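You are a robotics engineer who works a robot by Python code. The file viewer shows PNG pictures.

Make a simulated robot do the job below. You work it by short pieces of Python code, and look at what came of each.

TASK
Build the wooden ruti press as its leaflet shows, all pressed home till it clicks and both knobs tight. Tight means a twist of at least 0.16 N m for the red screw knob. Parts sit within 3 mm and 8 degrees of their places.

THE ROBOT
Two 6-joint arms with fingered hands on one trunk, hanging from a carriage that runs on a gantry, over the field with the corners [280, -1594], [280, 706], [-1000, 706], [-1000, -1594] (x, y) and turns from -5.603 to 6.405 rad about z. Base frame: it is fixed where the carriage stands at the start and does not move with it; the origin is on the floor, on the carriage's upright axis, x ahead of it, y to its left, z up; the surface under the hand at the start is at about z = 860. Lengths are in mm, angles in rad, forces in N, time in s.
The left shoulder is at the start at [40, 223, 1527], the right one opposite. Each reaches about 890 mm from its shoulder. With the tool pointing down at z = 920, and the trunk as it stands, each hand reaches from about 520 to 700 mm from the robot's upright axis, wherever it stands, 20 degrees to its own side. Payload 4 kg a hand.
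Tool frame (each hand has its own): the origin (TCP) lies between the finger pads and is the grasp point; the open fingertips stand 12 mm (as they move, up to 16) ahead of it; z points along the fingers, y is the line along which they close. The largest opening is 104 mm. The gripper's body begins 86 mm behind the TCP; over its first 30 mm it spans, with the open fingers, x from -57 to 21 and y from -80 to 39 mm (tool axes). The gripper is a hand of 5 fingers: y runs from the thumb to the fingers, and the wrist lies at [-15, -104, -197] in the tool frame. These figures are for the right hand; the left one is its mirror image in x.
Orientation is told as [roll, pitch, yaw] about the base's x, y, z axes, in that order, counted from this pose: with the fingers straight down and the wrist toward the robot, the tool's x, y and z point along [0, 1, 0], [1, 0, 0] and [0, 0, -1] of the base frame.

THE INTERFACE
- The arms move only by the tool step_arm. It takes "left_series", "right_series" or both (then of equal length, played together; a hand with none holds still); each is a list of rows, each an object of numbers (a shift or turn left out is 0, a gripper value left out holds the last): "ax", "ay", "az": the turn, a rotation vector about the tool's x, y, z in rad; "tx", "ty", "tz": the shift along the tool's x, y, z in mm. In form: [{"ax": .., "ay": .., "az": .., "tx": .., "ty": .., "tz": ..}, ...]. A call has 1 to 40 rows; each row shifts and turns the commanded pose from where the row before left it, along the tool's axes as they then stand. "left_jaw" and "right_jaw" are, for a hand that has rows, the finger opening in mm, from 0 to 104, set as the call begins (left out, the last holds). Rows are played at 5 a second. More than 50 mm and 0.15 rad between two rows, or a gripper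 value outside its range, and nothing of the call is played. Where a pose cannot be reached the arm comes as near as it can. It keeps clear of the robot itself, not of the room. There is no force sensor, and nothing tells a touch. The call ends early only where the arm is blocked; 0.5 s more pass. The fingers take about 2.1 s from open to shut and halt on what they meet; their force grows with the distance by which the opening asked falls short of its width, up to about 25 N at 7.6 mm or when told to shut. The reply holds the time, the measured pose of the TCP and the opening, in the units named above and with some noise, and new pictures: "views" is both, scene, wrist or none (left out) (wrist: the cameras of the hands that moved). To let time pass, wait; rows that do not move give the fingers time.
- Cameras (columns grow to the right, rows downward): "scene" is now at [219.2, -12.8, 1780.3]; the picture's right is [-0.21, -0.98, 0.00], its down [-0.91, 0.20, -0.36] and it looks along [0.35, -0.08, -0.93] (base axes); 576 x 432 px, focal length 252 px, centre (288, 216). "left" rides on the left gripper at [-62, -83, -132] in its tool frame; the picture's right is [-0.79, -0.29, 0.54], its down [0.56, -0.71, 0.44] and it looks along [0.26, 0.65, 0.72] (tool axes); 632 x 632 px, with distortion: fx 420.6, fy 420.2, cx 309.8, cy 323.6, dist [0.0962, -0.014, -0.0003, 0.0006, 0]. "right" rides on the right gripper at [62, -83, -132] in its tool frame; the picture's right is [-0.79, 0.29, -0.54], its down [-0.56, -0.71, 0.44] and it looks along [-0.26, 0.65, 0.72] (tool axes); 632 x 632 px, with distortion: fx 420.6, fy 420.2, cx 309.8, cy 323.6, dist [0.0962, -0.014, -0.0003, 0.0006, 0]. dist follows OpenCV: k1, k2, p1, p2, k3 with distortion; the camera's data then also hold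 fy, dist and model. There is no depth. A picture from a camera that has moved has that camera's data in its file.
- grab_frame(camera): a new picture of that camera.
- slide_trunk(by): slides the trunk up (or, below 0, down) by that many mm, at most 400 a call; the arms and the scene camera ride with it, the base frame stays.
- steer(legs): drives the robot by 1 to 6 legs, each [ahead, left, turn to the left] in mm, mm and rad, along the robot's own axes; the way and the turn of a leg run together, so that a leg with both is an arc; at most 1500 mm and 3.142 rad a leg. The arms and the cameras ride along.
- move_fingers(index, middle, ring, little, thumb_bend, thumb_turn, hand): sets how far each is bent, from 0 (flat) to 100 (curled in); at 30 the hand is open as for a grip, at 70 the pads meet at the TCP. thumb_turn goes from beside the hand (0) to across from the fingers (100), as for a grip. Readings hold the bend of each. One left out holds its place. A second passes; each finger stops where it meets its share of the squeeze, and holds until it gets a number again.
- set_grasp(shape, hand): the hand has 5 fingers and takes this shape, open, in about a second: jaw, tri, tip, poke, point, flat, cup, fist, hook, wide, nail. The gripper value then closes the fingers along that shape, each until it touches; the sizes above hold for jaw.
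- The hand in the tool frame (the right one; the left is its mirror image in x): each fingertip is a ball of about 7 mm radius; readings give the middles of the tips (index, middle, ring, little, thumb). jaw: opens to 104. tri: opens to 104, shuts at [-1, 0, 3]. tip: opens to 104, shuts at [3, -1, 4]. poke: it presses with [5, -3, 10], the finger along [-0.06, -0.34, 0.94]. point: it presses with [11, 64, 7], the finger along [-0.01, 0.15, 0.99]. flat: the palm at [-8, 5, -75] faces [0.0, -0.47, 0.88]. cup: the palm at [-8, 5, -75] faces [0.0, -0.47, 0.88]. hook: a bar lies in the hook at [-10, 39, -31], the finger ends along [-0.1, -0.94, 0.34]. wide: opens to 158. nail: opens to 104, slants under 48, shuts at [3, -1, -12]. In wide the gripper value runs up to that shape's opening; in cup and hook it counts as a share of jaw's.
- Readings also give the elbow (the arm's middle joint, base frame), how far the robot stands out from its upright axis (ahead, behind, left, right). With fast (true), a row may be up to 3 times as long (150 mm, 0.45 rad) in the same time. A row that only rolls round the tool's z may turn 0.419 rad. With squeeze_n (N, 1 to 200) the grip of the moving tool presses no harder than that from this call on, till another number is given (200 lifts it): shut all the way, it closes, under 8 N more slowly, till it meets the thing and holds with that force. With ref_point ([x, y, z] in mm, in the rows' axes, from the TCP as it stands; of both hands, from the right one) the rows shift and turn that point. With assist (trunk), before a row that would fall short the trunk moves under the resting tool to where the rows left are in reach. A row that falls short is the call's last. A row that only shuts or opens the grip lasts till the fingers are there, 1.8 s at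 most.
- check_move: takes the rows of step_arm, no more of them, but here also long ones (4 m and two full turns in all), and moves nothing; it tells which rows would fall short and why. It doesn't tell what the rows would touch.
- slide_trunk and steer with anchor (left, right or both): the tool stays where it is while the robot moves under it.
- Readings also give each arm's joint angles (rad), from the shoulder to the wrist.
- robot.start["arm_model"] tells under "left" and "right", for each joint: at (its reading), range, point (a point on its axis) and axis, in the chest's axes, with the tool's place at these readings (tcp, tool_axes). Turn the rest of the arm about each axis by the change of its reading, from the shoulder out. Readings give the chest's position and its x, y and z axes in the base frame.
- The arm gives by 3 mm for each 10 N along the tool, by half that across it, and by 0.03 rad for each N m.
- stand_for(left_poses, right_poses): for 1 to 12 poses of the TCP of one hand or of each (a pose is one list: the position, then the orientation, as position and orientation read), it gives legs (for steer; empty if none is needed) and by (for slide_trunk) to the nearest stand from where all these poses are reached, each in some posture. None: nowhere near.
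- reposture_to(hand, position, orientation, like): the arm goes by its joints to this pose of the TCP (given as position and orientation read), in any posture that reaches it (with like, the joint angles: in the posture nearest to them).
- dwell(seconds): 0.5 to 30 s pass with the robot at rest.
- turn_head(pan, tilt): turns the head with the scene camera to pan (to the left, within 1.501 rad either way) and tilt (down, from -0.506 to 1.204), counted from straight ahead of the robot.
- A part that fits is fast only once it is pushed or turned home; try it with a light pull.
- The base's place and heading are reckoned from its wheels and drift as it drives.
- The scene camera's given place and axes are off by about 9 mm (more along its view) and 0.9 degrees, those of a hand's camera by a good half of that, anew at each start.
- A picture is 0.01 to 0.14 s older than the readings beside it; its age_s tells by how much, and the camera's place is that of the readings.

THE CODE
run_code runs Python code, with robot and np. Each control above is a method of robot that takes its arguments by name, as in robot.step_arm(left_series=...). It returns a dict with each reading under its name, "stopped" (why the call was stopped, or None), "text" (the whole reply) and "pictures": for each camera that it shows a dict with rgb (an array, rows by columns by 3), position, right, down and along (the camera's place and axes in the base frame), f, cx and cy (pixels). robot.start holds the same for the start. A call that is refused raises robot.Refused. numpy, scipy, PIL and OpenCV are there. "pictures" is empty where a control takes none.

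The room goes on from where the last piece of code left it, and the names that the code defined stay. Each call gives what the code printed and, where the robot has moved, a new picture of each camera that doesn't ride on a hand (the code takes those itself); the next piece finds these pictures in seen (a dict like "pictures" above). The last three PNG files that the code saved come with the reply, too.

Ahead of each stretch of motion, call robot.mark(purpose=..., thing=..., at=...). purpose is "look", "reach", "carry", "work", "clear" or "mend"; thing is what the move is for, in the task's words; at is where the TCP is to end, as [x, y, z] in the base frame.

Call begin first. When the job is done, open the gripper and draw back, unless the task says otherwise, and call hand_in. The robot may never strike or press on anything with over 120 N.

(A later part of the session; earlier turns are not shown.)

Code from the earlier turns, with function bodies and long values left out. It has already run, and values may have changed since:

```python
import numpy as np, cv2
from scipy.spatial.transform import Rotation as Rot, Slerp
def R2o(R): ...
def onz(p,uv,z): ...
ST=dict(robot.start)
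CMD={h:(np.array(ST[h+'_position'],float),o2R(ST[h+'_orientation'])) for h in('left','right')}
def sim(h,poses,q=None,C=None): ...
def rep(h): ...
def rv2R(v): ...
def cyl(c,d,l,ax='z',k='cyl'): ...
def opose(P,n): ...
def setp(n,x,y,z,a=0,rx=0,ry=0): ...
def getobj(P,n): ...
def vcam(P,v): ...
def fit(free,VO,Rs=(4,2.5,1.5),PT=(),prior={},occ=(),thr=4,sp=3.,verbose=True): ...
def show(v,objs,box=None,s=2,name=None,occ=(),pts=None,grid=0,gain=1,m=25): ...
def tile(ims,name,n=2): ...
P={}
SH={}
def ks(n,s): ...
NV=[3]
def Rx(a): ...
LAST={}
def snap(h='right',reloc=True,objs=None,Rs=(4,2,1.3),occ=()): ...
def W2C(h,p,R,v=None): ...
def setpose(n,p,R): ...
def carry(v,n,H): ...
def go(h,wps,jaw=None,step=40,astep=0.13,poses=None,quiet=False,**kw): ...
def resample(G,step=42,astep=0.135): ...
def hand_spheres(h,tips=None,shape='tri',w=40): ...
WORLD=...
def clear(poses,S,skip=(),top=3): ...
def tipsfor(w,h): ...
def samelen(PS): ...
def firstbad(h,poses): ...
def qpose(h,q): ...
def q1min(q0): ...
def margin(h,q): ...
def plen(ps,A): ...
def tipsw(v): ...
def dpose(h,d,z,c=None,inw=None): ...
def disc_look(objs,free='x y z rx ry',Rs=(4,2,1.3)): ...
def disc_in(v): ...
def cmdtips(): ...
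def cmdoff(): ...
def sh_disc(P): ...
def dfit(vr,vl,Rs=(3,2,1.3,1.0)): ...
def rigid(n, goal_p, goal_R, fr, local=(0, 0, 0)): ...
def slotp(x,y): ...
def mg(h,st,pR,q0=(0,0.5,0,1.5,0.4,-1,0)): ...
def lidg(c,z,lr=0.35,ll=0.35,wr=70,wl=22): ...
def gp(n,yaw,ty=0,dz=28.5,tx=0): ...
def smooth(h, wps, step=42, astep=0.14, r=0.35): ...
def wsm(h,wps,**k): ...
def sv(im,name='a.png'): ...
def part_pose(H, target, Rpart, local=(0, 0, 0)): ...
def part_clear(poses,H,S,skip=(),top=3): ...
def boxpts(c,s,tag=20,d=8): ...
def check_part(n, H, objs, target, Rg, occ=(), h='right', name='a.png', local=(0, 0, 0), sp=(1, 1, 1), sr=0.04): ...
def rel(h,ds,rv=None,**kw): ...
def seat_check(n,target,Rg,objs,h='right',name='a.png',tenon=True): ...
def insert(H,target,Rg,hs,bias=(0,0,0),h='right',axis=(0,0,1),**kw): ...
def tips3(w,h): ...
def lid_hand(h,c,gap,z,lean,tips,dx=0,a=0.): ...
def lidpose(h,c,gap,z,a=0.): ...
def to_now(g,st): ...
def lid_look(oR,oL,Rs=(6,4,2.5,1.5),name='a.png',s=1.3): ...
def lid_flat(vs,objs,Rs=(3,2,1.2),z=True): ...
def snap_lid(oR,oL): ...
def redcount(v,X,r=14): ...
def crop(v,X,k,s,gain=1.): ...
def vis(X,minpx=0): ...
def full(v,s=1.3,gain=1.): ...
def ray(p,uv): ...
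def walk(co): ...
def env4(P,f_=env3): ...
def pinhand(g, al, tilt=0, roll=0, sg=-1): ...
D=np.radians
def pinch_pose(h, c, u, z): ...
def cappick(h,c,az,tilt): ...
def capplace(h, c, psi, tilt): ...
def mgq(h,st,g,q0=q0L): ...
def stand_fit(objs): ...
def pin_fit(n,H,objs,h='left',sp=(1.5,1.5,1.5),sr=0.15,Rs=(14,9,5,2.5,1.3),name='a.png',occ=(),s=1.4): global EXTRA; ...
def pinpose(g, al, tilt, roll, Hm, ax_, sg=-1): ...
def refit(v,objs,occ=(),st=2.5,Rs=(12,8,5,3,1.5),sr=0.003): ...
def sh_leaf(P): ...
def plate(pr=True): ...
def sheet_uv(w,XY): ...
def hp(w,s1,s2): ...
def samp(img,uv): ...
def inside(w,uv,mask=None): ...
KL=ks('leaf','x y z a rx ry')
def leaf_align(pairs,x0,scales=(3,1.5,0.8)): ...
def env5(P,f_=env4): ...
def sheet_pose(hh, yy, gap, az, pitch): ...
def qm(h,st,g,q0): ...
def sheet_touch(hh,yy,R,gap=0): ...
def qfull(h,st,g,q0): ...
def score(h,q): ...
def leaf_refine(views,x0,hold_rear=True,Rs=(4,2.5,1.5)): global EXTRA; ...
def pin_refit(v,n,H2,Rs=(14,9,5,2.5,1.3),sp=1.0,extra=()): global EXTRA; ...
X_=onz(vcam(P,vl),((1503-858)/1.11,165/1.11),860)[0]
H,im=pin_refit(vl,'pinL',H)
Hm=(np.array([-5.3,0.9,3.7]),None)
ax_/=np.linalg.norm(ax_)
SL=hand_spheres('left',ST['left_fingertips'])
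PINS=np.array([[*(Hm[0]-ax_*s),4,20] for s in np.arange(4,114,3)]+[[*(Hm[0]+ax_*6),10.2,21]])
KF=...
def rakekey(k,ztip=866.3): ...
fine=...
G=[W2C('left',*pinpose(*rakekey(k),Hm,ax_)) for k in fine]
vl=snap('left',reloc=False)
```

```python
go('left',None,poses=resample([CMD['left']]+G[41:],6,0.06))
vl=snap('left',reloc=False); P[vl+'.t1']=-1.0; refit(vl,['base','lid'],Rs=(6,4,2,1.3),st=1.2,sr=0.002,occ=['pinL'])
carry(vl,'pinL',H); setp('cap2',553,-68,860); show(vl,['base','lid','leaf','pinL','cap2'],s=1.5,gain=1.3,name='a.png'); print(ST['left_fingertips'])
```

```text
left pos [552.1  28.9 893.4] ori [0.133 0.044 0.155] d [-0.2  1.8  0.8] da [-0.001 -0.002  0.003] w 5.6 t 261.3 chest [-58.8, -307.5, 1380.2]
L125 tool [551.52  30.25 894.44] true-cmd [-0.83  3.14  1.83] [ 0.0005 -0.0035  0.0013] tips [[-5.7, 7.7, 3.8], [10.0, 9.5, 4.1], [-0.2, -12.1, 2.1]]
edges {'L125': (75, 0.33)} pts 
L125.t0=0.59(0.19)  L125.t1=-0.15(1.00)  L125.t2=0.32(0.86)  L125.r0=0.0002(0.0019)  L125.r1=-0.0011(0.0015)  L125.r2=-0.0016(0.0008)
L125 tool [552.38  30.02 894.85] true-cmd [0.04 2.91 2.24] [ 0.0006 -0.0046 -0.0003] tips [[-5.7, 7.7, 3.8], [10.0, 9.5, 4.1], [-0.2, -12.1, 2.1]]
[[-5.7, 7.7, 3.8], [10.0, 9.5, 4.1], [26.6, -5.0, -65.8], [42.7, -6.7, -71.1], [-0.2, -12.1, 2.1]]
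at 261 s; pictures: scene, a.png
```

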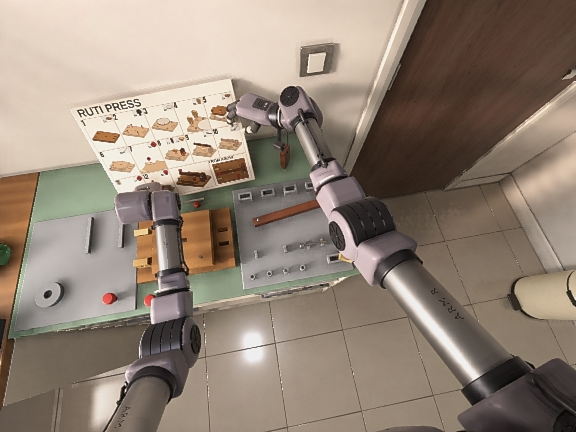

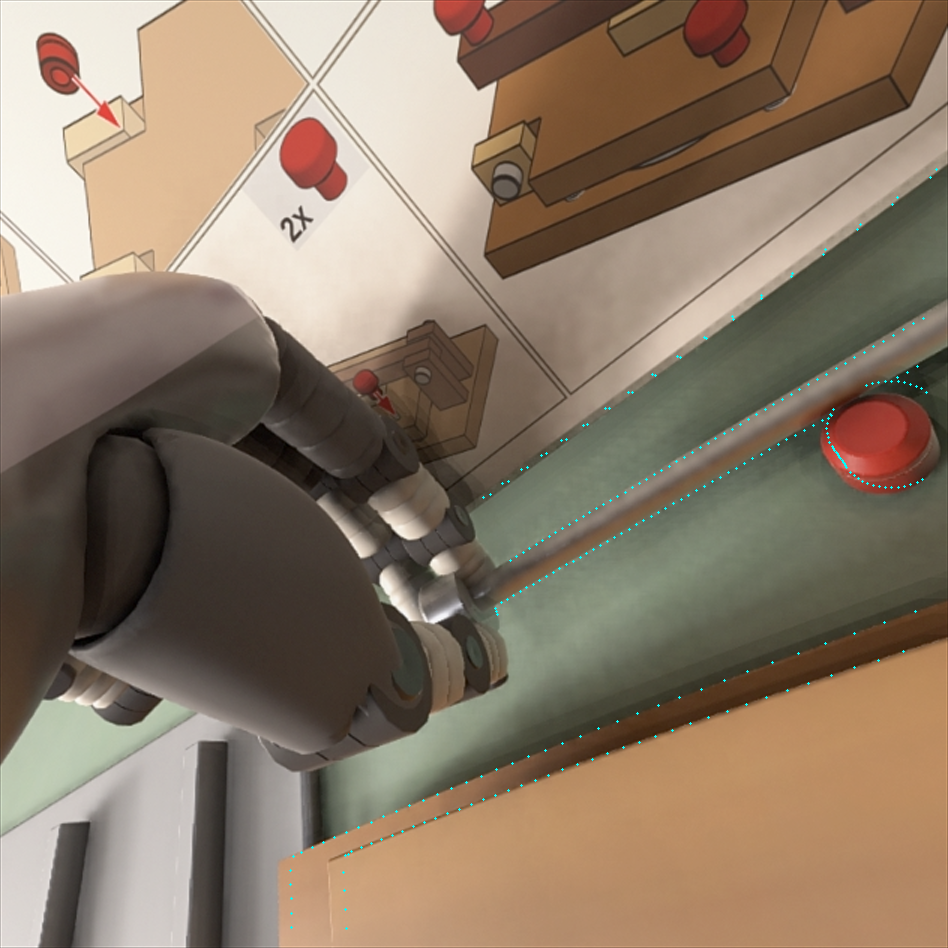

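```python
P[vl+'.t1']=-3.0; refit(vl,['base','lid'],Rs=(8,5,3,1.3),st=2,sr=0.002,occ=['pinL'])
P.update(ad=17.6,ah=15.,ah1=8.5,ad2=11.)
SH['cap']=lambda P:[cyl((0,0,P['ah1']/2),P['ad'],P['ah1'],k='scyl',f=0.6),cyl((0,0,P['ah']-0.1),P['ad2'],0.2,k='ring'),cyl((0,0,P['ah']-3.2),16.4,1.0,k='scyl',f=0.3)]
X_=onz(vcam(P,vl),(871/1.5,423/1.5),875)[0]; setp('cap2',X_[0],X_[1],860)
tile([show(vl,['cap2'],'auto',800,gain=1.2,m=14),crop('L125',[X_[0],X_[1],868],50,8,1.2)],'a.png',2); print(X_)
```

```text
edges {'L125': (85, 0.48)} pts 
L125.t0=1.00(0.23)  L125.t1=-1.55(1.29)  L125.t2=-1.92(1.13)  L125.r0=-0.0013(0.0017)  L125.r1=-0.0013(0.0015)  L125.r2=-0.0026(0.0009)
L125 tool [552.9   28.37 892.49] true-cmd [ 0.56  1.26 -0.12] [-0.0008 -0.0048 -0.0014] tips [[-5.7, 7.7, 3.8], [10.0, 9.5, 4.1], [-0.2, -12.1, 2.1]]
[552.70115994 -68.33780432 875.        ]
at 261 s; pictures: a.png
```

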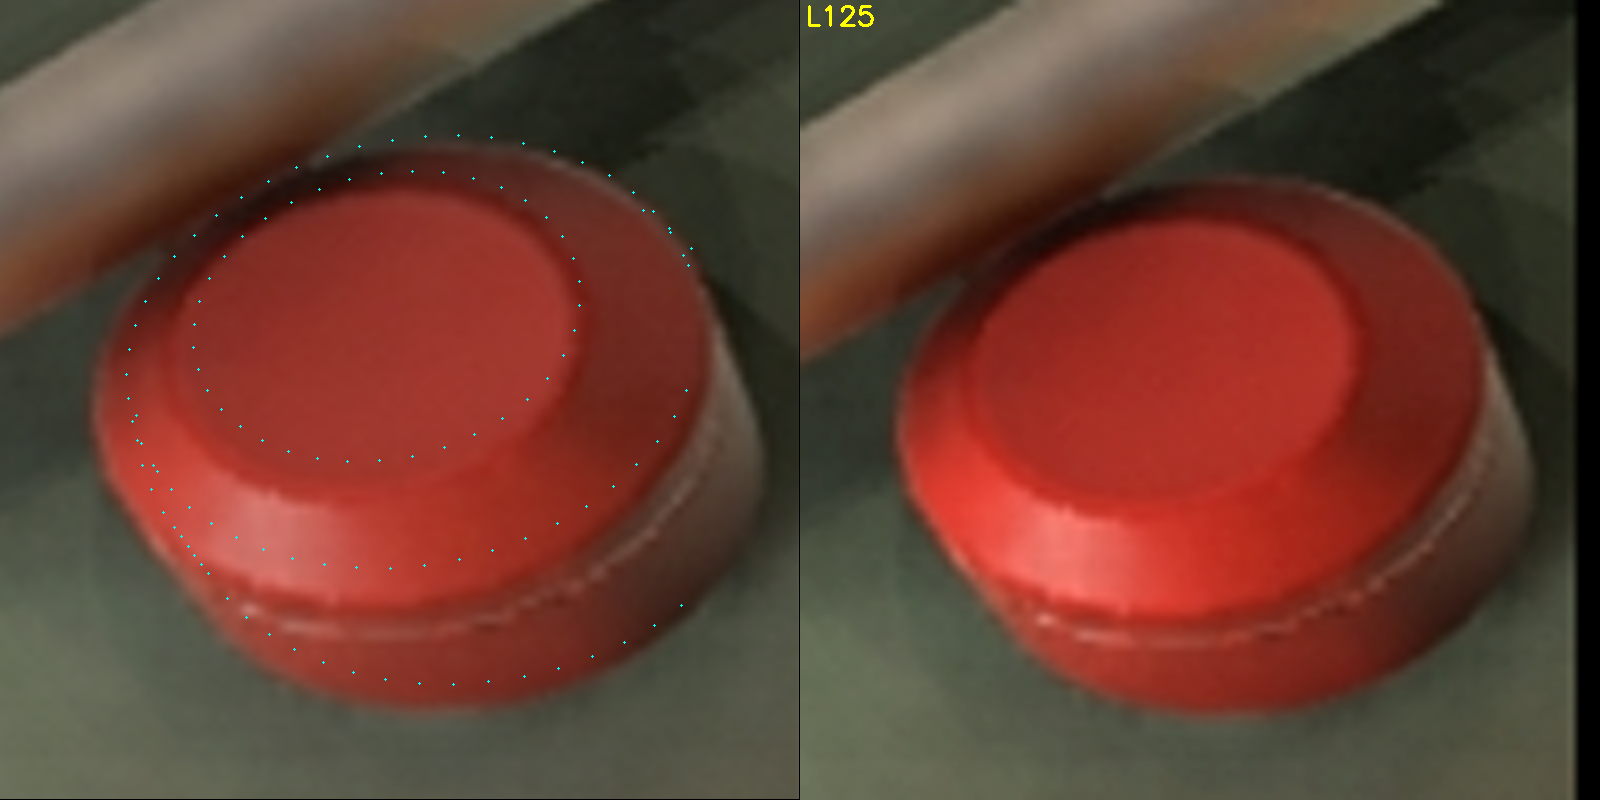

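```python
import inspect, time
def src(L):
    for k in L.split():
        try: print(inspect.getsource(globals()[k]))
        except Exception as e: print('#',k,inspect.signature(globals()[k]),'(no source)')
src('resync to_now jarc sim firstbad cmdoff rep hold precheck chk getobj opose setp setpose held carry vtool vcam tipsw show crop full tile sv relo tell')
```

```text
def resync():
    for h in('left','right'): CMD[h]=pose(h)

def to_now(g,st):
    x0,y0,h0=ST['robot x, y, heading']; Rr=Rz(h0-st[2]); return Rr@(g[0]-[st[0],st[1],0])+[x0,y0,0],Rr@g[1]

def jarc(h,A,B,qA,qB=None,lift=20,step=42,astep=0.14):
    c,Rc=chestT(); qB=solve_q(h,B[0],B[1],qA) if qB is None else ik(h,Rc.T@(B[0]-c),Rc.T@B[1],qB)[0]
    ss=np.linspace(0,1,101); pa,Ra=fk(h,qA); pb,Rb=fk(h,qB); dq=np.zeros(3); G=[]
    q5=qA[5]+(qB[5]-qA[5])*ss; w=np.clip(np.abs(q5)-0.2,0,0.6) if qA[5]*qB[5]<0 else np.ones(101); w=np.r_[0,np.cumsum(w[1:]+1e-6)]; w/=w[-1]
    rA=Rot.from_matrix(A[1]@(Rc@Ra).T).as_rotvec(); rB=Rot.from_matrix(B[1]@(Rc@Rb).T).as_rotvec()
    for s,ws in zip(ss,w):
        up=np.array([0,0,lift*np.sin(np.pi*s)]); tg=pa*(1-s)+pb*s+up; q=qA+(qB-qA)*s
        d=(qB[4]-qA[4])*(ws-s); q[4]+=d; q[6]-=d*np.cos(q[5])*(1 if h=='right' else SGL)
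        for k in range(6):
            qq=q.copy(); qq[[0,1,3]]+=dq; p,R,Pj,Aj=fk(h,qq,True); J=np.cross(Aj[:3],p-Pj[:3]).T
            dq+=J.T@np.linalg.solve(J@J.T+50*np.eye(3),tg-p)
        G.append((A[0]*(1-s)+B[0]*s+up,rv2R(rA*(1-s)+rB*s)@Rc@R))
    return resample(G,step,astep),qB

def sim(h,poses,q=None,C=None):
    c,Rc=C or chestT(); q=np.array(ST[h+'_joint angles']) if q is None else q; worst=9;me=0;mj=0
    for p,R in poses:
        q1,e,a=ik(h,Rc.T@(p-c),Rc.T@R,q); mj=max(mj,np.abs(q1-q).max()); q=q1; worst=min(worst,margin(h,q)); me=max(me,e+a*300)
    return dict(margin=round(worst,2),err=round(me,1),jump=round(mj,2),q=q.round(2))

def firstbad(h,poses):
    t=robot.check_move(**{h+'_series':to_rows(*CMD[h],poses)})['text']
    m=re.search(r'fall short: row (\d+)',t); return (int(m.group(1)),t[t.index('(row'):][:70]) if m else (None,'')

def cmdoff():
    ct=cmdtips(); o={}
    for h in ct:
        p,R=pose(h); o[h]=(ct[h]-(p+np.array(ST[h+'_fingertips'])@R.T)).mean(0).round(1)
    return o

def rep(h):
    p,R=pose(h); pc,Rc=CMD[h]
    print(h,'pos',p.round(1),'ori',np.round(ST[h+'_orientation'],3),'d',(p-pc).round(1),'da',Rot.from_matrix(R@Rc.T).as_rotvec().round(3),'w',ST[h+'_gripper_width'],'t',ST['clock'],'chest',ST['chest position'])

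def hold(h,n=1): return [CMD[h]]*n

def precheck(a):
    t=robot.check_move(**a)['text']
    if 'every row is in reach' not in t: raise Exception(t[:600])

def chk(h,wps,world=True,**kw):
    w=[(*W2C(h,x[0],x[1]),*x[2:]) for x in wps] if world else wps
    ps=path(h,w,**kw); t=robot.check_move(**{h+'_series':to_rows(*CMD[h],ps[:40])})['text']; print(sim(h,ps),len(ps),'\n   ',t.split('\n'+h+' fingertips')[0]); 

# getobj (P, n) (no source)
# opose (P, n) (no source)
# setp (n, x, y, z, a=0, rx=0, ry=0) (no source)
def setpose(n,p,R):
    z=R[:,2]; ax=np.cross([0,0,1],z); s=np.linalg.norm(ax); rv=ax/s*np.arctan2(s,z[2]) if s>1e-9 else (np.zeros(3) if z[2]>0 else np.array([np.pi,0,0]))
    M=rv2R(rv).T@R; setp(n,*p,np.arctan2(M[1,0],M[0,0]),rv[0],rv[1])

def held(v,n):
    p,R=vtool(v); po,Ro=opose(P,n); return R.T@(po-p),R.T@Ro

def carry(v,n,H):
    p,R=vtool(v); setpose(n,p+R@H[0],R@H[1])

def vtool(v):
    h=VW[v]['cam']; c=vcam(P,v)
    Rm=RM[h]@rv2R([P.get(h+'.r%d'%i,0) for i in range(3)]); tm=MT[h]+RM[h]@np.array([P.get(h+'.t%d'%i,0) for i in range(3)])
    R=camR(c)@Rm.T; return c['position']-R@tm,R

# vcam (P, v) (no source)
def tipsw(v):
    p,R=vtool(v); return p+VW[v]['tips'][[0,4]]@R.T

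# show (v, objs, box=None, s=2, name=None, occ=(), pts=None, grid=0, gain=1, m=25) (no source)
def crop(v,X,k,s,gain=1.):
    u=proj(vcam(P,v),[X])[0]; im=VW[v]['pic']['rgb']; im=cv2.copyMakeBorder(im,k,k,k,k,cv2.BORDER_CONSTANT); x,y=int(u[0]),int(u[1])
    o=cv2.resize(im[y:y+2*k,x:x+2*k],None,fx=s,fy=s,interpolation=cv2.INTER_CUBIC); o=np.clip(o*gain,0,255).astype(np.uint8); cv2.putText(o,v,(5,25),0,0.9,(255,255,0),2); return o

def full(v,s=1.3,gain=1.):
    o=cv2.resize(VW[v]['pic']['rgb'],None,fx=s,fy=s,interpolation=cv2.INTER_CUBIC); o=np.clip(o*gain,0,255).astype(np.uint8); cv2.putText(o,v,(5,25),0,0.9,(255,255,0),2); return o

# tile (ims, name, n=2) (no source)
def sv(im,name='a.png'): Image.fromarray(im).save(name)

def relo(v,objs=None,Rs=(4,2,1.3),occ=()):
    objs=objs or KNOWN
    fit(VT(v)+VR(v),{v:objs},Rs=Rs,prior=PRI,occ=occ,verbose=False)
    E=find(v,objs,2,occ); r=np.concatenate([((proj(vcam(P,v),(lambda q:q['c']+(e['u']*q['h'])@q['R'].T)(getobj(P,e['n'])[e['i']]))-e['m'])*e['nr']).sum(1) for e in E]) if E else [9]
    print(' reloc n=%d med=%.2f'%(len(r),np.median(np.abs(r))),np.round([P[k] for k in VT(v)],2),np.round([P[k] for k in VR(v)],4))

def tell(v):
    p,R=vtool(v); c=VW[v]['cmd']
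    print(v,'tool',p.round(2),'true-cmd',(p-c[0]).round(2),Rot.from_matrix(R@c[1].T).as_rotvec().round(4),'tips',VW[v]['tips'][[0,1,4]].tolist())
at 261 s; pictures: none, as the robot has not moved
```

```python
pl=robot.grab_frame(camera='left')['pictures']['left']; pr_=robot.grab_frame(camera='right')['pictures']['right']; ps_=robot.grab_frame(camera='scene')['pictures']['scene']
sv(cv2.resize(pl['rgb'],None,fx=1.5,fy=1.5,interpolation=cv2.INTER_CUBIC),'a.png'); sv(cv2.resize(pr_['rgb'],None,fx=1.5,fy=1.5,interpolation=cv2.INTER_CUBIC),'b.png'); sv(cv2.resize(ps_['rgb'],None,fx=2.4,fy=2.4,interpolation=cv2.INTER_CUBIC),'c.png')
plate(); print(LAST, NV)
for n in WORLD:
    if n!='env': p,R=opose(P,n); print(n,p.round(1),Rot.from_matrix(R).as_rotvec().round(3))
for j,q in enumerate(getobj(P,'env')): print(j,q['k'],(q['c']-q['h']).round(0),(q['c']+q['h']).round(0))
print({k:round(v,2) for k,v in P.items() if '.' not in k})
rep('left');rep('right')
```

```text
underside corners FL FR RL RR [[578.1, 148.7, 882.1], [600.7, -270.4, 882.4], [768.7, 159.0, 859.1], [791.3, -260.2, 859.4]]
{'right': 'R122', 'left': 'L125'} [125]
leaf [586.8 -61.  886.5] [ 0.025 -0.931  0.05 ]
base [420.2 -33.7 887.3] [ 0.     0.    -0.002]
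knob1 [270.8  71.  859.4] [0. 0. 0.]
knob2 [295.3 182.  867.5] [0. 0. 0.]
block [ 305. -493.  888.] [0.  0.  1.2]
bump1 [350.3  36.5 887.3] [0. 0. 0.]
bump2 [490.3  36.2 887.3] [0. 0. 0.]
bump3 [ 350.  -103.5  887.3] [0. 0. 0.]
bump4 [ 490.  -103.8  887.3] [0. 0. 0.]
cheek1 [465.4  81.3 887.3] [0.   0.   3.14]
cheek2 [375.4  81.4 887.3] [ 0.     0.    -0.002]
post1 [ 650.5 -382.1  879.7] [-0.    -0.    -2.189]
post2 [ 516.9 -475.9  887.6] [ 0.     0.    -0.003]
sock1 [ 544.4 -230.4  887.7] [0. 0. 0.]
sock2 [ 544.2 -305.4  887.6] [0. 0. 0.]
sock3 [ 543.9 -380.2  887.8] [0. 0. 0.]
sock4 [ 543.8 -454.6  887.7] [0. 0. 0.]
lever [ 481.5 -481.2  879.5] [0.    0.    0.136]
disc [420.2 -33.7 895.3] [0. 0. 0.]
lid [419.5 -33.7 919.3] [ 0.     0.    -0.006]
pinS [ 348.6 -385.3  885.1] [-1.571 -0.    -0.   ]
cap1 [ 497.2 -529.3  860. ] [0. 0. 0.]
cap2 [552.7 -68.3 860. ] [0. 0. 0.]
0 box [ 235. -540.  820.] [783. 480. 860.]
1 box [  783. -1000.   700.] [ 843. 1000. 1500.]
2 box [ 252. -518.  860.] [ 582. -188.  868.]
3 box [252. 120. 860.] [582. 450. 868.]
4 cyl [ 274. -229.  868.] [ 290. -213.  882.]
5 cyl [ 274. -279.  868.] [ 290. -263.  882.]
6 cyl [ 274. -329.  868.] [ 290. -313.  882.]
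7 cyl [ 274. -379.  868.] [ 290. -363.  882.]
8 box [ 283. -488.  868.] [ 311. -442.  888.]
9 box [ 337. -254.  868.] [ 361. -246.  886.]
10 box [187. 490. 859.] [297. 600. 933.]
11 cyl [392. 504. 858.] [588. 700. 912.]
12 box [674. -36. 700.] [676. -36. 700.]
13 box [ 40. 475. 820.] [ 760. 1325.  860.]
14 box [ 337. -338.  868.] [ 361. -328.  886.]
15 box [ 337. -408.  868.] [ 361. -398.  886.]
16 box [ 337. -452.  868.] [ 361. -442.  886.]
17 box [440. 159. 868.] [570. 167. 880.]
18 box [440. 259. 868.] [570. 267. 880.]
19 cyl [310. 333. 868.] [372. 395. 880.]
{'bw': 190, 'bl': 284, 'bt': 24.88, 's1x': 45, 's1y': 115, 's2x': 22, 's2y': -115, 'sw': 12.35, 'sl': 30.47, 'hx': 70, 'hy': 70, 'hc': 0, 'hd': 8.41, 'cd': 20.73, 'lt': 23.33, 'lw': 169.75, 'll': 169.63, 'tl': 42.61, 'tw': 69.89, 'lsy': 0, 'ux': -60.08, 'uy': -55.11, 'uh': 12.0, 'ud': 7.99, 'lhy': 115.21, 'lhz': -11.42, 'phd': 9.0, 'ch': 35.88, 'ct': 17.88, 'cw': 39.46, 'tn': 19.58, 'chz': 20.03, 'ph': 79.5, 'pt': 17.64, 'pw': 39.31, 'phz': 64.11, 'kh': 19.42, 'kw': 25.79, 'kl': 43.39, 'kw2': 14.04, 'kl2': 31.61, 'trw': 330, 'trl': 330, 'vl': 251.27, 've': 14, 'vw': 23.73, 'vh': 23.3, 'vs': 220.87, 'mh': 7.66, 'md': 17.53, 'ml': 12.0, 'nl': 16.87, 'nh': 14.84, 'nd': 31.64, 'ns': 17.58, 'dd': 160.71, 'dt': 8.1, 'ms': 7.81, 'mf': 15.78, 'fh': 302.14, 'fw': 419.96, 'qh': 28, 'qw': 40, 'ql': 55, 'qn': 20, 'ih': 11.98, 'id': 19.86, 'iL': 117.23, 'iS': 71.15, 'is': 7.94, 'dch': 1.01, 'ad': 17.6, 'ah': 15.0, 'sht': 4.64, 'bpL': 192.2, 'bpW': 419.74, 'bpT': 2.0, 'bpa': 1.05, 'bpo': -0.08, 'bpz': -3.6, 'ft': 3.13, 'ah1': 8.5, 'ad2': 11.0}
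left pos [552.1  28.9 893.4] ori [0.133 0.044 0.155] d [-0.2  1.8  0.8] da [-0.001 -0.002  0.003] w 5.6 t 261.3 chest [-58.8, -307.5, 1380.2]
right pos [ 691.4 -252.3 1043.8] ori [ 0.004 -0.599  0.999] d [-2.1  1.3 -0.1] da [0.001 0.003 0.001] w 21.4 t 261.3 chest [-58.8, -307.5, 1380.2]
at 261 s; pictures: a.png, b.png, c.png
```

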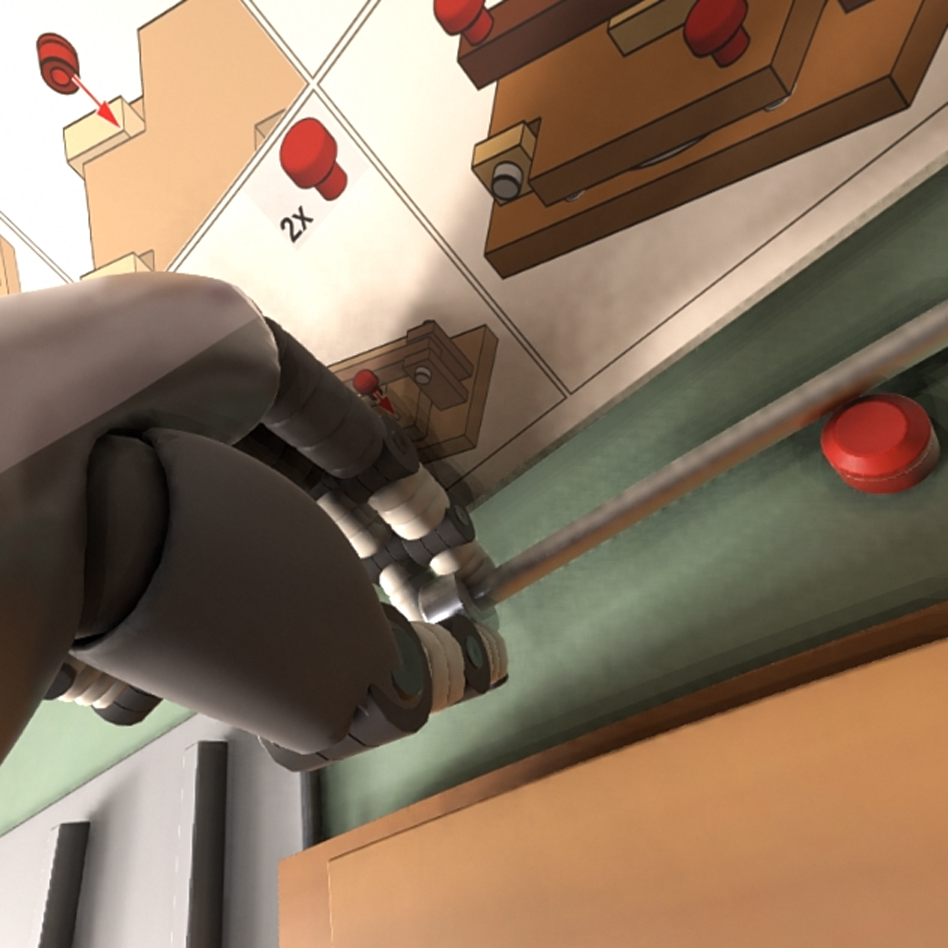

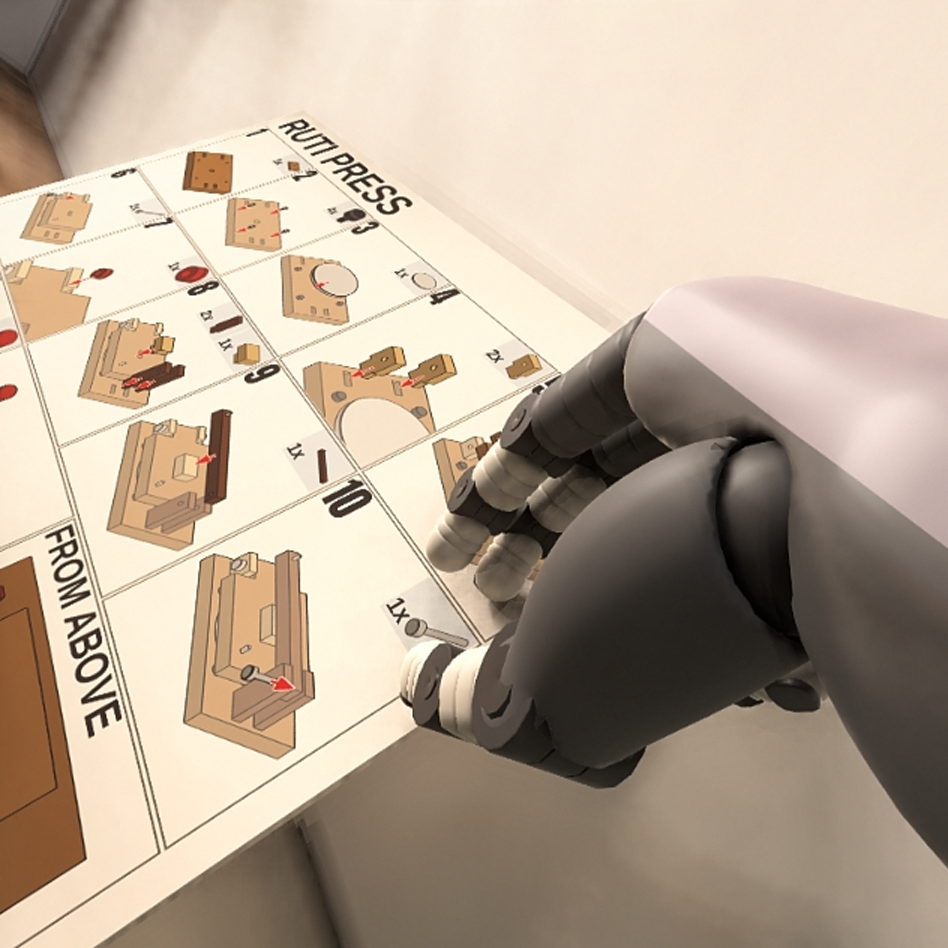

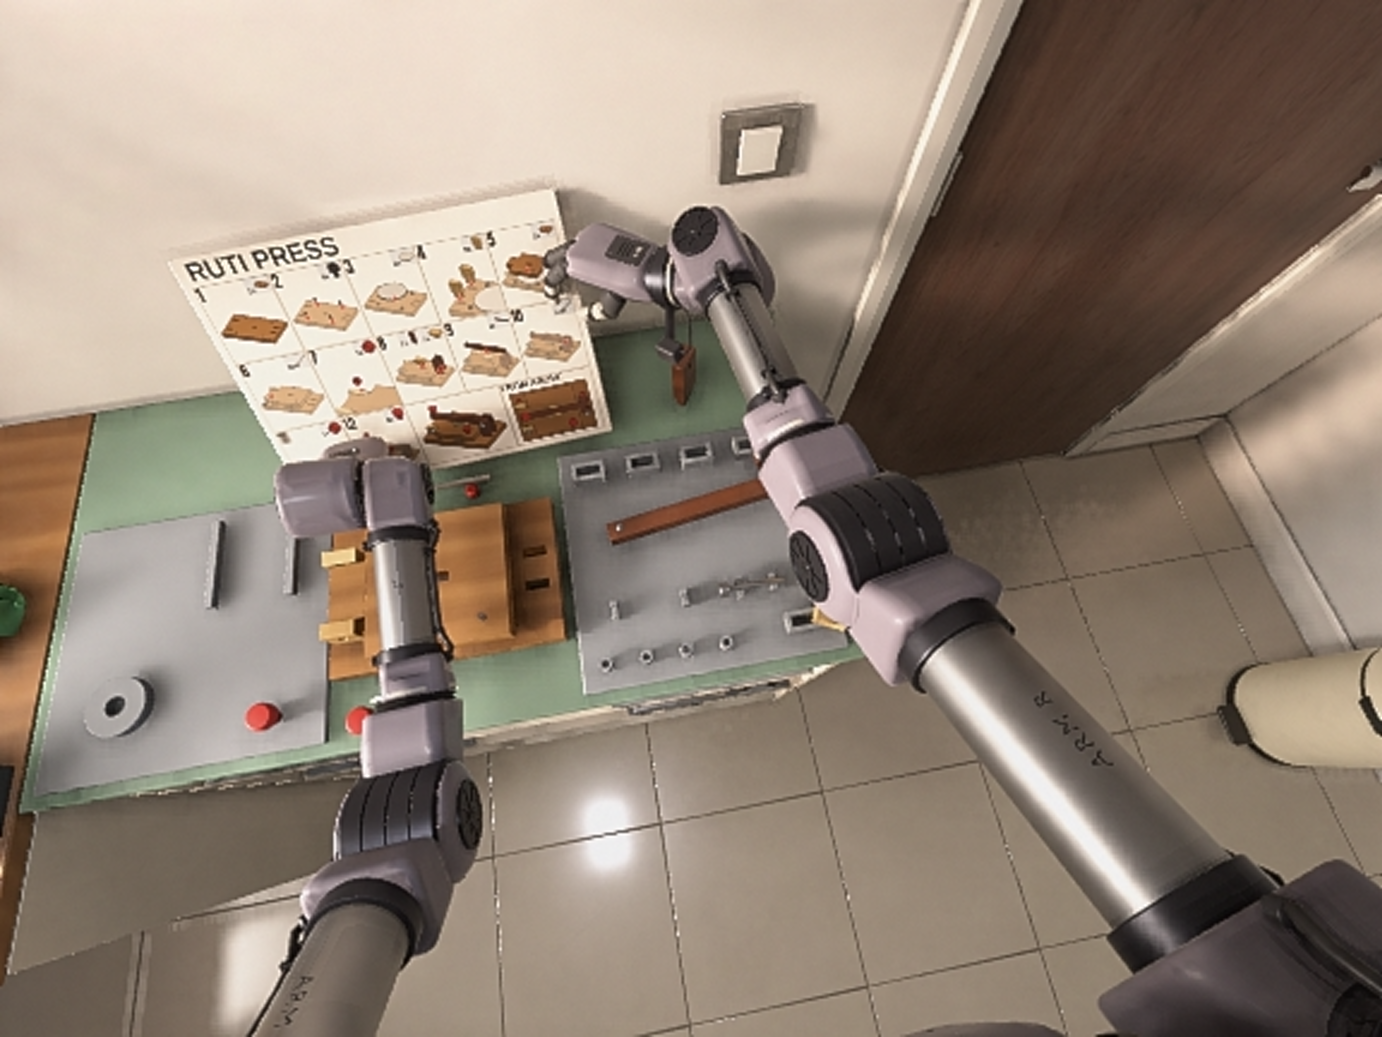

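```python
KLs=[P[k] for k in KL]; print(KL,np.round(KLs,3))
pL0,RL0=opose(P,'leaf'); q_,C_=plate(False); axr=(C_[2]-C_[3])/np.linalg.norm(C_[2]-C_[3]); piv=C_[3].copy()
def leaf_tilted(t):
    M=rv2R(axr*t); return piv+M@(pL0-piv),M@RL0
for t in (-0.08,-0.12):
    setpose('leaf',*leaf_tilted(t)); plate()
setpose('leaf',*leaf_tilted(-0.12))
res=[]
for cpos in [(552,-68),(552,-150),(545,-160),(552,90)]:
    for h in('right','left'):
        S=hand_spheres(h,tipsfor(26,h))
        for tilt in(0,-0.4,-0.6,-0.8,-1.0):
            b=[]
            for az in np.arange(-np.pi,np.pi,0.2):
                g=cappick(h,(*cpos,871),az,tilt)
                X=g[0]+S[:,:3]@g[1].T
                c_=[k for k in clear(g,S,skip=['cap2'],top=4) if not(k[1]=='env0' and k[2]>=10)]
                b.append((c_[0][0],round(az,1),c_[0][1:3]))
            b.sort(reverse=True); print(cpos,h,tilt,b[:3])
setp('leaf',*KLs); plate()
```

```text
['leaf.x', 'leaf.y', 'leaf.z', 'leaf.a', 'leaf.rx', 'leaf.ry'] [ 5.86823e+02 -6.09910e+01  8.86468e+02  5.40000e-02  5.00000e-02
 -9.30000e-01]
underside corners FL FR RL RR [[576.9, 148.6, 866.8], [599.5, -270.5, 867.1], [768.7, 159.0, 859.1], [791.3, -260.2, 859.4]]
underside corners FL FR RL RR [[576.7, 148.6, 859.1], [599.3, -270.5, 859.4], [768.7, 159.0, 859.1], [791.3, -260.2, 859.4]]
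(552, -68) right 0 [(10.2, np.float64(2.3), ('leaf', 3)), (7.8, np.float64(2.1), ('leaf', 3)), (5.8, np.float64(2.5), ('base', 0))]
(552, -68) right -0.4 [(9.5, np.float64(-0.7), ('base', 4)), (7.9, np.float64(1.9), ('lid', 0)), (5.7, np.float64(1.7), ('lid', 4))]
(552, -68) right -0.6 [(3.7, np.float64(-0.5), ('leaf', 0)), (2.9, np.float64(-0.7), ('leaf', 7)), (-1.6, np.float64(-0.3), ('base', 4))]
(552, -68) right -0.8 [(-0.9, np.float64(-0.3), ('leaf', 0)), (-2.4, np.float64(-0.5), ('leaf', 0)), (-6.4, np.float64(2.9), ('base', 0))]
(552, -68) right -1.0 [(-10.0, np.float64(-0.3), ('base', 7)), (-10.3, np.float64(-0.5), ('leaf', 0)), (-12.8, np.float64(2.9), ('env2', 7))]
(552, -68) left 0 [(10.0, np.float64(-2.1), ('leaf', 3)), (8.5, np.float64(-2.3), ('base', 0)), (7.7, np.float64(-1.9), ('leaf', 3))]
(552, -68) left -0.4 [(11.2, np.float64(0.9), ('leaf', 0)), (8.8, np.float64(-1.7), ('lid', 4)), (6.9, np.float64(0.7), ('base', 4))]
(552, -68) left -0.6 [(3.7, np.float64(0.7), ('leaf', 0)), (2.1, np.float64(0.5), ('base', 4)), (1.6, np.float64(0.9), ('leaf', 7))]
(552, -68) left -0.8 [(-1.2, np.float64(0.5), ('sock1', 7)), (-2.4, np.float64(0.7), ('leaf', 0)), (-3.5, np.float64(0.3), ('base', 4))]
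(552, -68) left -1.0 [(-12.5, np.float64(0.7), ('env2', 7)), (-13.2, np.float64(0.3), ('env2', 7)), (-13.2, np.float64(0.1), ('env2', 7))]
(552, -150) right 0 [(14.2, np.float64(-1.1), ('base', 2)), (13.7, np.float64(-1.3), ('base', 2)), (11.6, np.float64(2.1), ('leaf', 3))]
(552, -150) right -0.4 [(10.8, np.float64(1.7), ('sock1', 4)), (9.9, np.float64(1.5), ('base', 4)), (9.7, np.float64(-0.7), ('base', 4))]
(552, -150) right -0.6 [(6.7, np.float64(-0.7), ('leaf', 7)), (4.8, np.float64(-0.5), ('base', 4)), (4.3, np.float64(1.5), ('base', 4))]
(552, -150) right -0.8 [(1.4, np.float64(-0.5), ('leaf', 0)), (-0.9, np.float64(-0.3), ('lid', 7)), (-2.0, np.float64(1.9), ('lid', 0))]
(552, -150) right -1.0 [(-6.5, np.float64(-0.5), ('leaf', 0)), (-10.0, np.float64(-0.3), ('base', 7)), (-10.6, np.float64(3.1), ('leaf', 6))]
(552, -150) left 0 [(13.8, np.float64(-2.1), ('leaf', 3)), (11.5, np.float64(-1.9), ('leaf', 3)), (8.6, np.float64(-2.3), ('base', 0))]
(552, -150) left -0.4 [(11.0, np.float64(-1.9), ('base', 0)), (10.1, np.float64(0.9), ('sock1', 4)), (9.2, np.float64(-1.7), ('lid', 4))]
(552, -150) left -0.6 [(6.1, np.float64(0.7), ('sock1', 4)), (4.6, np.float64(0.9), ('sock1', 4)), (3.4, np.float64(0.5), ('base', 4))]
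(552, -150) left -0.8 [(-1.1, np.float64(0.5), ('sock2', 7)), (-1.4, np.float64(0.7), ('sock1', 4)), (-1.9, np.float64(0.9), ('sock1', 4))]
(552, -150) left -1.0 [(-11.5, np.float64(0.9), ('leaf', 0)), (-12.5, np.float64(0.7), ('env2', 7)), (-13.2, np.float64(0.3), ('env2', 7))]
(545, -160) right 0 [(4.9, np.float64(1.1), ('base', 14)), (4.4, np.float64(-0.9), ('base', 4)), (3.6, np.float64(2.3), ('base', 0))]
(545, -160) right -0.4 [(9.8, np.float64(-0.9), ('base', 14)), (2.9, np.float64(-0.7), ('base', 4)), (0.7, np.float64(1.3), ('env2', 14))]
(545, -160) right -0.6 [(4.9, np.float64(-0.7), ('base', 4)), (0.3, np.float64(1.3), ('env2', 14)), (-1.0, np.float64(1.5), ('env2', 14))]
(545, -160) right -0.8 [(-0.7, np.float64(-0.5), ('base', 4)), (-2.3, np.float64(1.7), ('env2', 14)), (-5.8, np.float64(1.9), ('sock1', 4))]
(545, -160) right -1.0 [(-5.2, np.float64(-0.5), ('env0', 7)), (-10.8, np.float64(-3.1), ('leaf', 6)), (-13.2, np.float64(2.7), ('env2', 7))]
(545, -160) left 0 [(10.4, np.float64(-2.1), ('base', 10)), (4.5, np.float64(-2.3), ('base', 0)), (2.1, np.float64(-1.1), ('base', 4))]
(545, -160) left -0.4 [(4.8, np.float64(0.7), ('base', 14)), (3.1, np.float64(-2.1), ('base', 0)), (2.1, np.float64(-1.9), ('env2', 10))]
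(545, -160) left -0.6 [(0.9, np.float64(0.5), ('base', 14)), (-0.9, np.float64(0.7), ('sock1', 4)), (-2.7, np.float64(-1.9), ('lid', 7))]
(545, -160) left -0.8 [(-1.6, np.float64(0.5), ('sock1', 4)), (-3.6, np.float64(0.3), ('base', 14)), (-6.3, np.float64(1.3), ('leaf', 6))]
(545, -160) left -1.0 [(-12.7, np.float64(0.9), ('sock1', 4)), (-13.2, np.float64(0.7), ('env2', 7)), (-13.2, np.float64(0.5), ('env2', 7))]
(552, 90) right 0 [(3.7, np.float64(-0.7), ('lid', 3)), (2.8, np.float64(2.3), ('leaf', 3)), (2.3, np.float64(2.5), ('leaf', 6))]
(552, 90) right -0.4 [(14.0, np.float64(1.9), ('lid', 4)), (9.1, np.float64(2.1), ('base', 0)), (7.3, np.float64(-0.9), ('leaf', 0))]
(552, 90) right -0.6 [(0.3, np.float64(-1.1), ('env3', 14)), (0.1, np.float64(-0.9), ('leaf', 0)), (-2.5, np.float64(-0.7), ('leaf', 0))]
(552, 90) right -0.8 [(-5.1, np.float64(-0.1), ('leaf', 0)), (-6.8, np.float64(2.7), ('base', 0)), (-8.2, np.float64(-0.3), ('leaf', 0))]
(552, 90) right -1.0 [(-13.2, np.float64(0.1), ('env3', 7)), (-13.5, np.float64(-0.9), ('leaf', 5)), (-14.4, np.float64(0.3), ('base', 4))]
(552, 90) left 0 [(13.2, np.float64(1.5), ('cheek1', 3)), (12.7, np.float64(1.3), ('leaf', 10)), (9.3, np.float64(1.1), ('leaf', 10))]
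(552, 90) left -0.4 [(3.9, np.float64(0.9), ('leaf', 0)), (2.4, np.float64(-1.1), ('base', 4)), (2.2, np.float64(-2.3), ('base', 0))]
(552, 90) left -0.6 [(1.2, np.float64(-1.3), ('env3', 14)), (0.7, np.float64(-2.1), ('env3', 14)), (0.1, np.float64(-1.5), ('env3', 14))]
(552, 90) left -0.8 [(-1.2, np.float64(-1.7), ('env3', 14)), (-1.3, np.float64(-1.9), ('env3', 14)), (-3.0, np.float64(-2.1), ('base', 0))]
(552, 90) left -1.0 [(-8.8, np.float64(-2.9), ('leaf', 4)), (-10.5, np.float64(2.9), ('leaf', 5)), (-11.4, np.float64(0.5), ('leaf', 0))]
underside corners FL FR RL RR [[578.1, 148.7, 882.1], [600.7, -270.4, 882.4], [768.7, 159.0, 859.1], [791.3, -260.2, 859.4]]
at 261 s; pictures: none, as the robot has not moved
```

```python
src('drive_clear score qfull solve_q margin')
for k,v in ST.items(): print(k,v)
print(robot.start['arm_model']['left'])
print([ (k,round(P[k],3)) for k in P if k.startswith('st')])
```

```text
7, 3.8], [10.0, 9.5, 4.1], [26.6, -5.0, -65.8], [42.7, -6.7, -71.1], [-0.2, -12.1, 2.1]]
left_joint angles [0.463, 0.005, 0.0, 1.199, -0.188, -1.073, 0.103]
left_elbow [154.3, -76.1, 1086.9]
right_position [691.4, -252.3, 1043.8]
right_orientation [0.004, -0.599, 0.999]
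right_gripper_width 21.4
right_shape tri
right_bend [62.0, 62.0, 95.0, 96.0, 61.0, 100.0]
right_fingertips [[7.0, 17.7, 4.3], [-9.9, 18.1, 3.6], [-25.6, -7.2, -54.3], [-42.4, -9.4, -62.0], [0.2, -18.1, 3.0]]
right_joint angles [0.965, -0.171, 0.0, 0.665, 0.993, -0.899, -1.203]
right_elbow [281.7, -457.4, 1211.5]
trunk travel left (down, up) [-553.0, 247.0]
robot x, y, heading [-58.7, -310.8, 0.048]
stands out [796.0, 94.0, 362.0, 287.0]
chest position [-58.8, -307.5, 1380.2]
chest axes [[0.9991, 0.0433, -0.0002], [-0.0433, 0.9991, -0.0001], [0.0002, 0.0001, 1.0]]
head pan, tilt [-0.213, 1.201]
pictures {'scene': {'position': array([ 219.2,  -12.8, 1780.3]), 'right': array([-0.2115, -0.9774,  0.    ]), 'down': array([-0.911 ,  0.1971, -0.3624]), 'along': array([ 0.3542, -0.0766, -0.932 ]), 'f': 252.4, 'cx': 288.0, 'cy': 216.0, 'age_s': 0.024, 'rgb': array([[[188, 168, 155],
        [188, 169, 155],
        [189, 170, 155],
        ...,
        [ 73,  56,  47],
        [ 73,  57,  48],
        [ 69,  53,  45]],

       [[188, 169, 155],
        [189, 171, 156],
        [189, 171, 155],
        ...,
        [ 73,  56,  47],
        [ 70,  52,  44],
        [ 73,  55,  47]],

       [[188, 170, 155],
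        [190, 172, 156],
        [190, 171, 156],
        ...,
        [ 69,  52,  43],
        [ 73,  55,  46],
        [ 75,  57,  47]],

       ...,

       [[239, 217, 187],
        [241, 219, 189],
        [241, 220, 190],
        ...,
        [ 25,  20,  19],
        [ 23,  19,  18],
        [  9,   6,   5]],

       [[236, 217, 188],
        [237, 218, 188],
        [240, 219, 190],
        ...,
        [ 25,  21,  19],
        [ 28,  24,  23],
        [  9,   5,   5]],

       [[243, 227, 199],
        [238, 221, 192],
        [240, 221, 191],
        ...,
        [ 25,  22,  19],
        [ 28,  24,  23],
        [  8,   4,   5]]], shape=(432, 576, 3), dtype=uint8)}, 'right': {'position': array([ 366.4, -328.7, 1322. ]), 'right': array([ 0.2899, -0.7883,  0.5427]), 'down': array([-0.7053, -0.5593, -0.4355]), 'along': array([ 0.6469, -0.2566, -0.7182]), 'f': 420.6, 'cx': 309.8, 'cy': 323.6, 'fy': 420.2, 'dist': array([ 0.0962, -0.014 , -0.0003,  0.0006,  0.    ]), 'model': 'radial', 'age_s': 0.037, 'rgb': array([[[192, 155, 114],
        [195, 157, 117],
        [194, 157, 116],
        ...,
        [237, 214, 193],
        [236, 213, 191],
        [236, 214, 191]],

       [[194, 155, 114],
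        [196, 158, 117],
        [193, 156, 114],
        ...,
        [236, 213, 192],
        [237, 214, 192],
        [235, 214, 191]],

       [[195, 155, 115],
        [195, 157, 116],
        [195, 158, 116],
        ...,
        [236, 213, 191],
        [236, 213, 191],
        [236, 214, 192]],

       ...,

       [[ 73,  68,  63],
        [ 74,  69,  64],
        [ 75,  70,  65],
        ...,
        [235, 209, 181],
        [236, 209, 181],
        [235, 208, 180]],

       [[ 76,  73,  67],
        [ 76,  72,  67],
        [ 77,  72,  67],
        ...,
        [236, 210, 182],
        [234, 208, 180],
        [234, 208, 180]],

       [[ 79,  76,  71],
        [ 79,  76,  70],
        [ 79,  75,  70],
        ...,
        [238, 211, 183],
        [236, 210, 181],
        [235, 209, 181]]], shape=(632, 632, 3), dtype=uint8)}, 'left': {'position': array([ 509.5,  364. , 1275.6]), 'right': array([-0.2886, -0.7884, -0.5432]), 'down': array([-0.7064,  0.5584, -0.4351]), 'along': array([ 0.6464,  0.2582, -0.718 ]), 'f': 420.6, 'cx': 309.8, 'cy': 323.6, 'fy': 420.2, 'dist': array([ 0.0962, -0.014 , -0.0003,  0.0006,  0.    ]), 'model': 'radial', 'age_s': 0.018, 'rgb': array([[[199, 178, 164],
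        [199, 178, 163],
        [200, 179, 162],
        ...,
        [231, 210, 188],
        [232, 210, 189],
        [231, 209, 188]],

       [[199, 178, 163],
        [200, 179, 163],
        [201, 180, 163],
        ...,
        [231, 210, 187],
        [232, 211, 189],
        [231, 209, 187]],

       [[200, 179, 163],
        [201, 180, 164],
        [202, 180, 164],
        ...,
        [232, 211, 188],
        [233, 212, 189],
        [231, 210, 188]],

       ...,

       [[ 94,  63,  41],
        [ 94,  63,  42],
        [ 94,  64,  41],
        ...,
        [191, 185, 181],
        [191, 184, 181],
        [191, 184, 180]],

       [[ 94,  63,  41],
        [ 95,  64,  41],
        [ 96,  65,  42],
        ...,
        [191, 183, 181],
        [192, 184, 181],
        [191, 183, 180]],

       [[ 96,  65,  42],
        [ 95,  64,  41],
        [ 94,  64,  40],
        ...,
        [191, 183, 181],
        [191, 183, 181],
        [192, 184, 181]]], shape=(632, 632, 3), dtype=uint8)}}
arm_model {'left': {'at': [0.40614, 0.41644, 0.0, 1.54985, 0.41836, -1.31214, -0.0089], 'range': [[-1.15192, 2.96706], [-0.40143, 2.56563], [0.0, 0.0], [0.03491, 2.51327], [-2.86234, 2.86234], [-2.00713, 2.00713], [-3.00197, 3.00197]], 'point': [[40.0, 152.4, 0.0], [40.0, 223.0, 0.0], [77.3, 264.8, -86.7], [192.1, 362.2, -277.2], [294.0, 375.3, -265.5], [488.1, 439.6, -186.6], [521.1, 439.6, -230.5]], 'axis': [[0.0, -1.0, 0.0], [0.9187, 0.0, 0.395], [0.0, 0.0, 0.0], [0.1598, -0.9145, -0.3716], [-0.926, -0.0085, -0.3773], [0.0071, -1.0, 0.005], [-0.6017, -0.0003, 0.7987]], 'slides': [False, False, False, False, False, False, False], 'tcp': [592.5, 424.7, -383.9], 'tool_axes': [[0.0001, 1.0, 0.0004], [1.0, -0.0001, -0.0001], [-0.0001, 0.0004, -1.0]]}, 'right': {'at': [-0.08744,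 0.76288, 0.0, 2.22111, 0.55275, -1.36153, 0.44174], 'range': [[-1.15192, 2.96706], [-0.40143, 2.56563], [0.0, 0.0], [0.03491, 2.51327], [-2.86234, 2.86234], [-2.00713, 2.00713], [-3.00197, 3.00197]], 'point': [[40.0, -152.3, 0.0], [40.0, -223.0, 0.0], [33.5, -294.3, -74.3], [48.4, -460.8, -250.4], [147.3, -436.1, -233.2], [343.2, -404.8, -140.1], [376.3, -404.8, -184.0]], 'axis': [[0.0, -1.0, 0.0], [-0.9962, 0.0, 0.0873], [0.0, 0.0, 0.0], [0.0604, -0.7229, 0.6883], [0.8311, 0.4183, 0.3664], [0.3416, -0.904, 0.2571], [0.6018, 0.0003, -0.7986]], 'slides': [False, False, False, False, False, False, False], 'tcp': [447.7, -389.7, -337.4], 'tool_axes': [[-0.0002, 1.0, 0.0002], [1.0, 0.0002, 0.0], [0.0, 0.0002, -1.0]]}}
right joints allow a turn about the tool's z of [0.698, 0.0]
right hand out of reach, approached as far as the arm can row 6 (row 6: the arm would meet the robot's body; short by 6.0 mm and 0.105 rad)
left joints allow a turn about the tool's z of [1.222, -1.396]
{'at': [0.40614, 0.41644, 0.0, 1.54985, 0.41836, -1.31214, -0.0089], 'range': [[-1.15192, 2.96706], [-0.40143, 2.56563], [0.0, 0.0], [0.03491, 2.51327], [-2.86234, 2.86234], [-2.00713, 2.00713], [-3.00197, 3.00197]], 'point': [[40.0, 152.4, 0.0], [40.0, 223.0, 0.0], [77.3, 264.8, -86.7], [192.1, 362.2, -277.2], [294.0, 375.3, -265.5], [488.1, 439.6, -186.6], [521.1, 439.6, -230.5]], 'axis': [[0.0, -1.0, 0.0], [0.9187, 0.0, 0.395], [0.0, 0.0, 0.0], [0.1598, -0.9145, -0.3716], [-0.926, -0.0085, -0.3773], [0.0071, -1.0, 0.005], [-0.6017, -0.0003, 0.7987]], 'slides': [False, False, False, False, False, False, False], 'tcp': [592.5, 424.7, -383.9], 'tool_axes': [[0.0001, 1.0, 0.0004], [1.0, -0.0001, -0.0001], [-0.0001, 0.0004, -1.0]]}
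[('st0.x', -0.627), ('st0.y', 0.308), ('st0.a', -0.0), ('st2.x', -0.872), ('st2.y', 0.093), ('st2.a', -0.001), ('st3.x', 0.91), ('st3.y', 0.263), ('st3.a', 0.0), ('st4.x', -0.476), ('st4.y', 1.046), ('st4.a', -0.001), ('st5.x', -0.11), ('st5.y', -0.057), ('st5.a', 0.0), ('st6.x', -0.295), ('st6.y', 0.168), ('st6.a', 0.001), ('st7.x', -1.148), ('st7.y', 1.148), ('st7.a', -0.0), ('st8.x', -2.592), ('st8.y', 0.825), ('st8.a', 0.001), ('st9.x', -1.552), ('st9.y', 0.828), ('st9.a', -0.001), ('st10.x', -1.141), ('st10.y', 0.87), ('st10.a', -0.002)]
at 261 s; pictures: none, as the robot has not moved
```

```python
HP=slotp(0,115)+[0,0,20.03]; print(HP,Hm,ax_)
KLs=[P[k] for k in KL]; setpose('leaf',*leaf_tilted(-0.10))
# clearance of the cap placement and the regrip
S=hand_spheres('right',tipsfor(18,'right')); So=hand_spheres('right',tipsfor(28,'right'))
for tilt in(-0.9,-1.1,-1.3,-1.5):
    print('tilt',tilt)
    for psi in(-0.7,-0.5,-0.3,0,0.3):
        g=[capplace('right',(x,81.3,907.3),psi,tilt) for x in(497,484.8)]
        print('  ',psi,clear(g,S,top=2),clear(g[1],So,top=1))
g=capplace('right',(497,81.3,907.3),-0.5,-1.1); print(g[1].round(2),R2o(g[1]))
setp('leaf',*KLs)
```

```text
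[420.42377574  81.34184819 907.33771603] (array([-5.3,  0.9,  3.7]), None) [ 0.99828505  0.02000571 -0.05501571]
tilt -0.9
   -0.7 [(2.0, 'base', 10, 0), (2.2, 'cheek1', 14, 1)] [(-1.4, 'base', 10, 0)]
   -0.5 [(2.3, 'cheek1', 14, 1), (4.8, 'base', 10, 0)] [(1.2, 'cheek1', 14, 0)]
   -0.3 [(2.3, 'cheek1', 14, 1), (2.3, 'lid', 14, 1)] [(-0.6, 'lid', 14, 0)]
   0 [(-5.3, 'lid', 14, 1), (2.3, 'cheek1', 14, 1)] [(-8.3, 'lid', 14, 0)]
   0.3 [(-12.9, 'lid', 14, 1), (2.3, 'cheek1', 14, 1)] [(-15.2, 'lid', 14, 0)]
tilt -1.1
   -0.7 [(2.0, 'base', 10, 0), (2.2, 'cheek1', 14, 1)] [(-1.2, 'base', 10, 0)]
   -0.5 [(2.2, 'cheek1', 14, 1), (4.8, 'base', 10, 0)] [(1.1, 'cheek1', 14, 0)]
   -0.3 [(2.2, 'cheek1', 14, 1), (2.7, 'lid', 14, 1)] [(-0.2, 'lid', 14, 0)]
   0 [(-5.0, 'lid', 14, 1), (2.2, 'cheek1', 14, 1)] [(-7.4, 'lid', 14, 0)]
   0.3 [(-13.1, 'lid', 14, 1), (2.2, 'cheek1', 14, 1)] [(-14.0, 'lid', 14, 0)]
tilt -1.3
   -0.7 [(2.1, 'base', 10, 0), (2.2, 'cheek1', 14, 1)] [(-1.1, 'base', 10, 0)]
   -0.5 [(2.2, 'cheek1', 14, 1), (4.8, 'base', 10, 0)] [(1.1, 'cheek1', 14, 0)]
   -0.3 [(2.1, 'cheek1', 14, 1), (2.9, 'lid', 14, 1)] [(-0.1, 'lid', 14, 0)]
   0 [(-4.8, 'lid', 14, 1), (2.2, 'cheek1', 14, 1)] [(-7.1, 'lid', 14, 0)]
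   0.3 [(-12.5, 'lid', 14, 0), (2.2, 'cheek1', 14, 1)] [(-13.6, 'lid', 14, 0)]
tilt -1.5
   -0.7 [(1.2, 'cheek1', 14, 1), (2.1, 'base', 10, 0)] [(-0.9, 'base', 10, 0)]
   -0.5 [(0.9, 'cheek1', 14, 1), (4.8, 'base', 10, 0)] [(0.1, 'cheek1', 14, 0)]
   -0.3 [(0.2, 'cheek1', 14, 1), (2.8, 'lid', 14, 1)] [(-0.4, 'lid', 14, 0)]
   0 [(-4.9, 'lid', 14, 1), (0.8, 'cheek1', 14, 1)] [(-7.3, 'lid', 14, 0)]
   0.3 [(-12.6, 'lid', 14, 0), (1.2, 'cheek1', 14, 1)] [(-13.8, 'lid', 14, 0)]
[[-0.86  0.23 -0.45]
 [ 0.42  0.83 -0.38]
 [ 0.29 -0.51 -0.81]] [0.34345188 0.53852924 1.30212905]
at 261 s; pictures: none, as the robot has not moved
```

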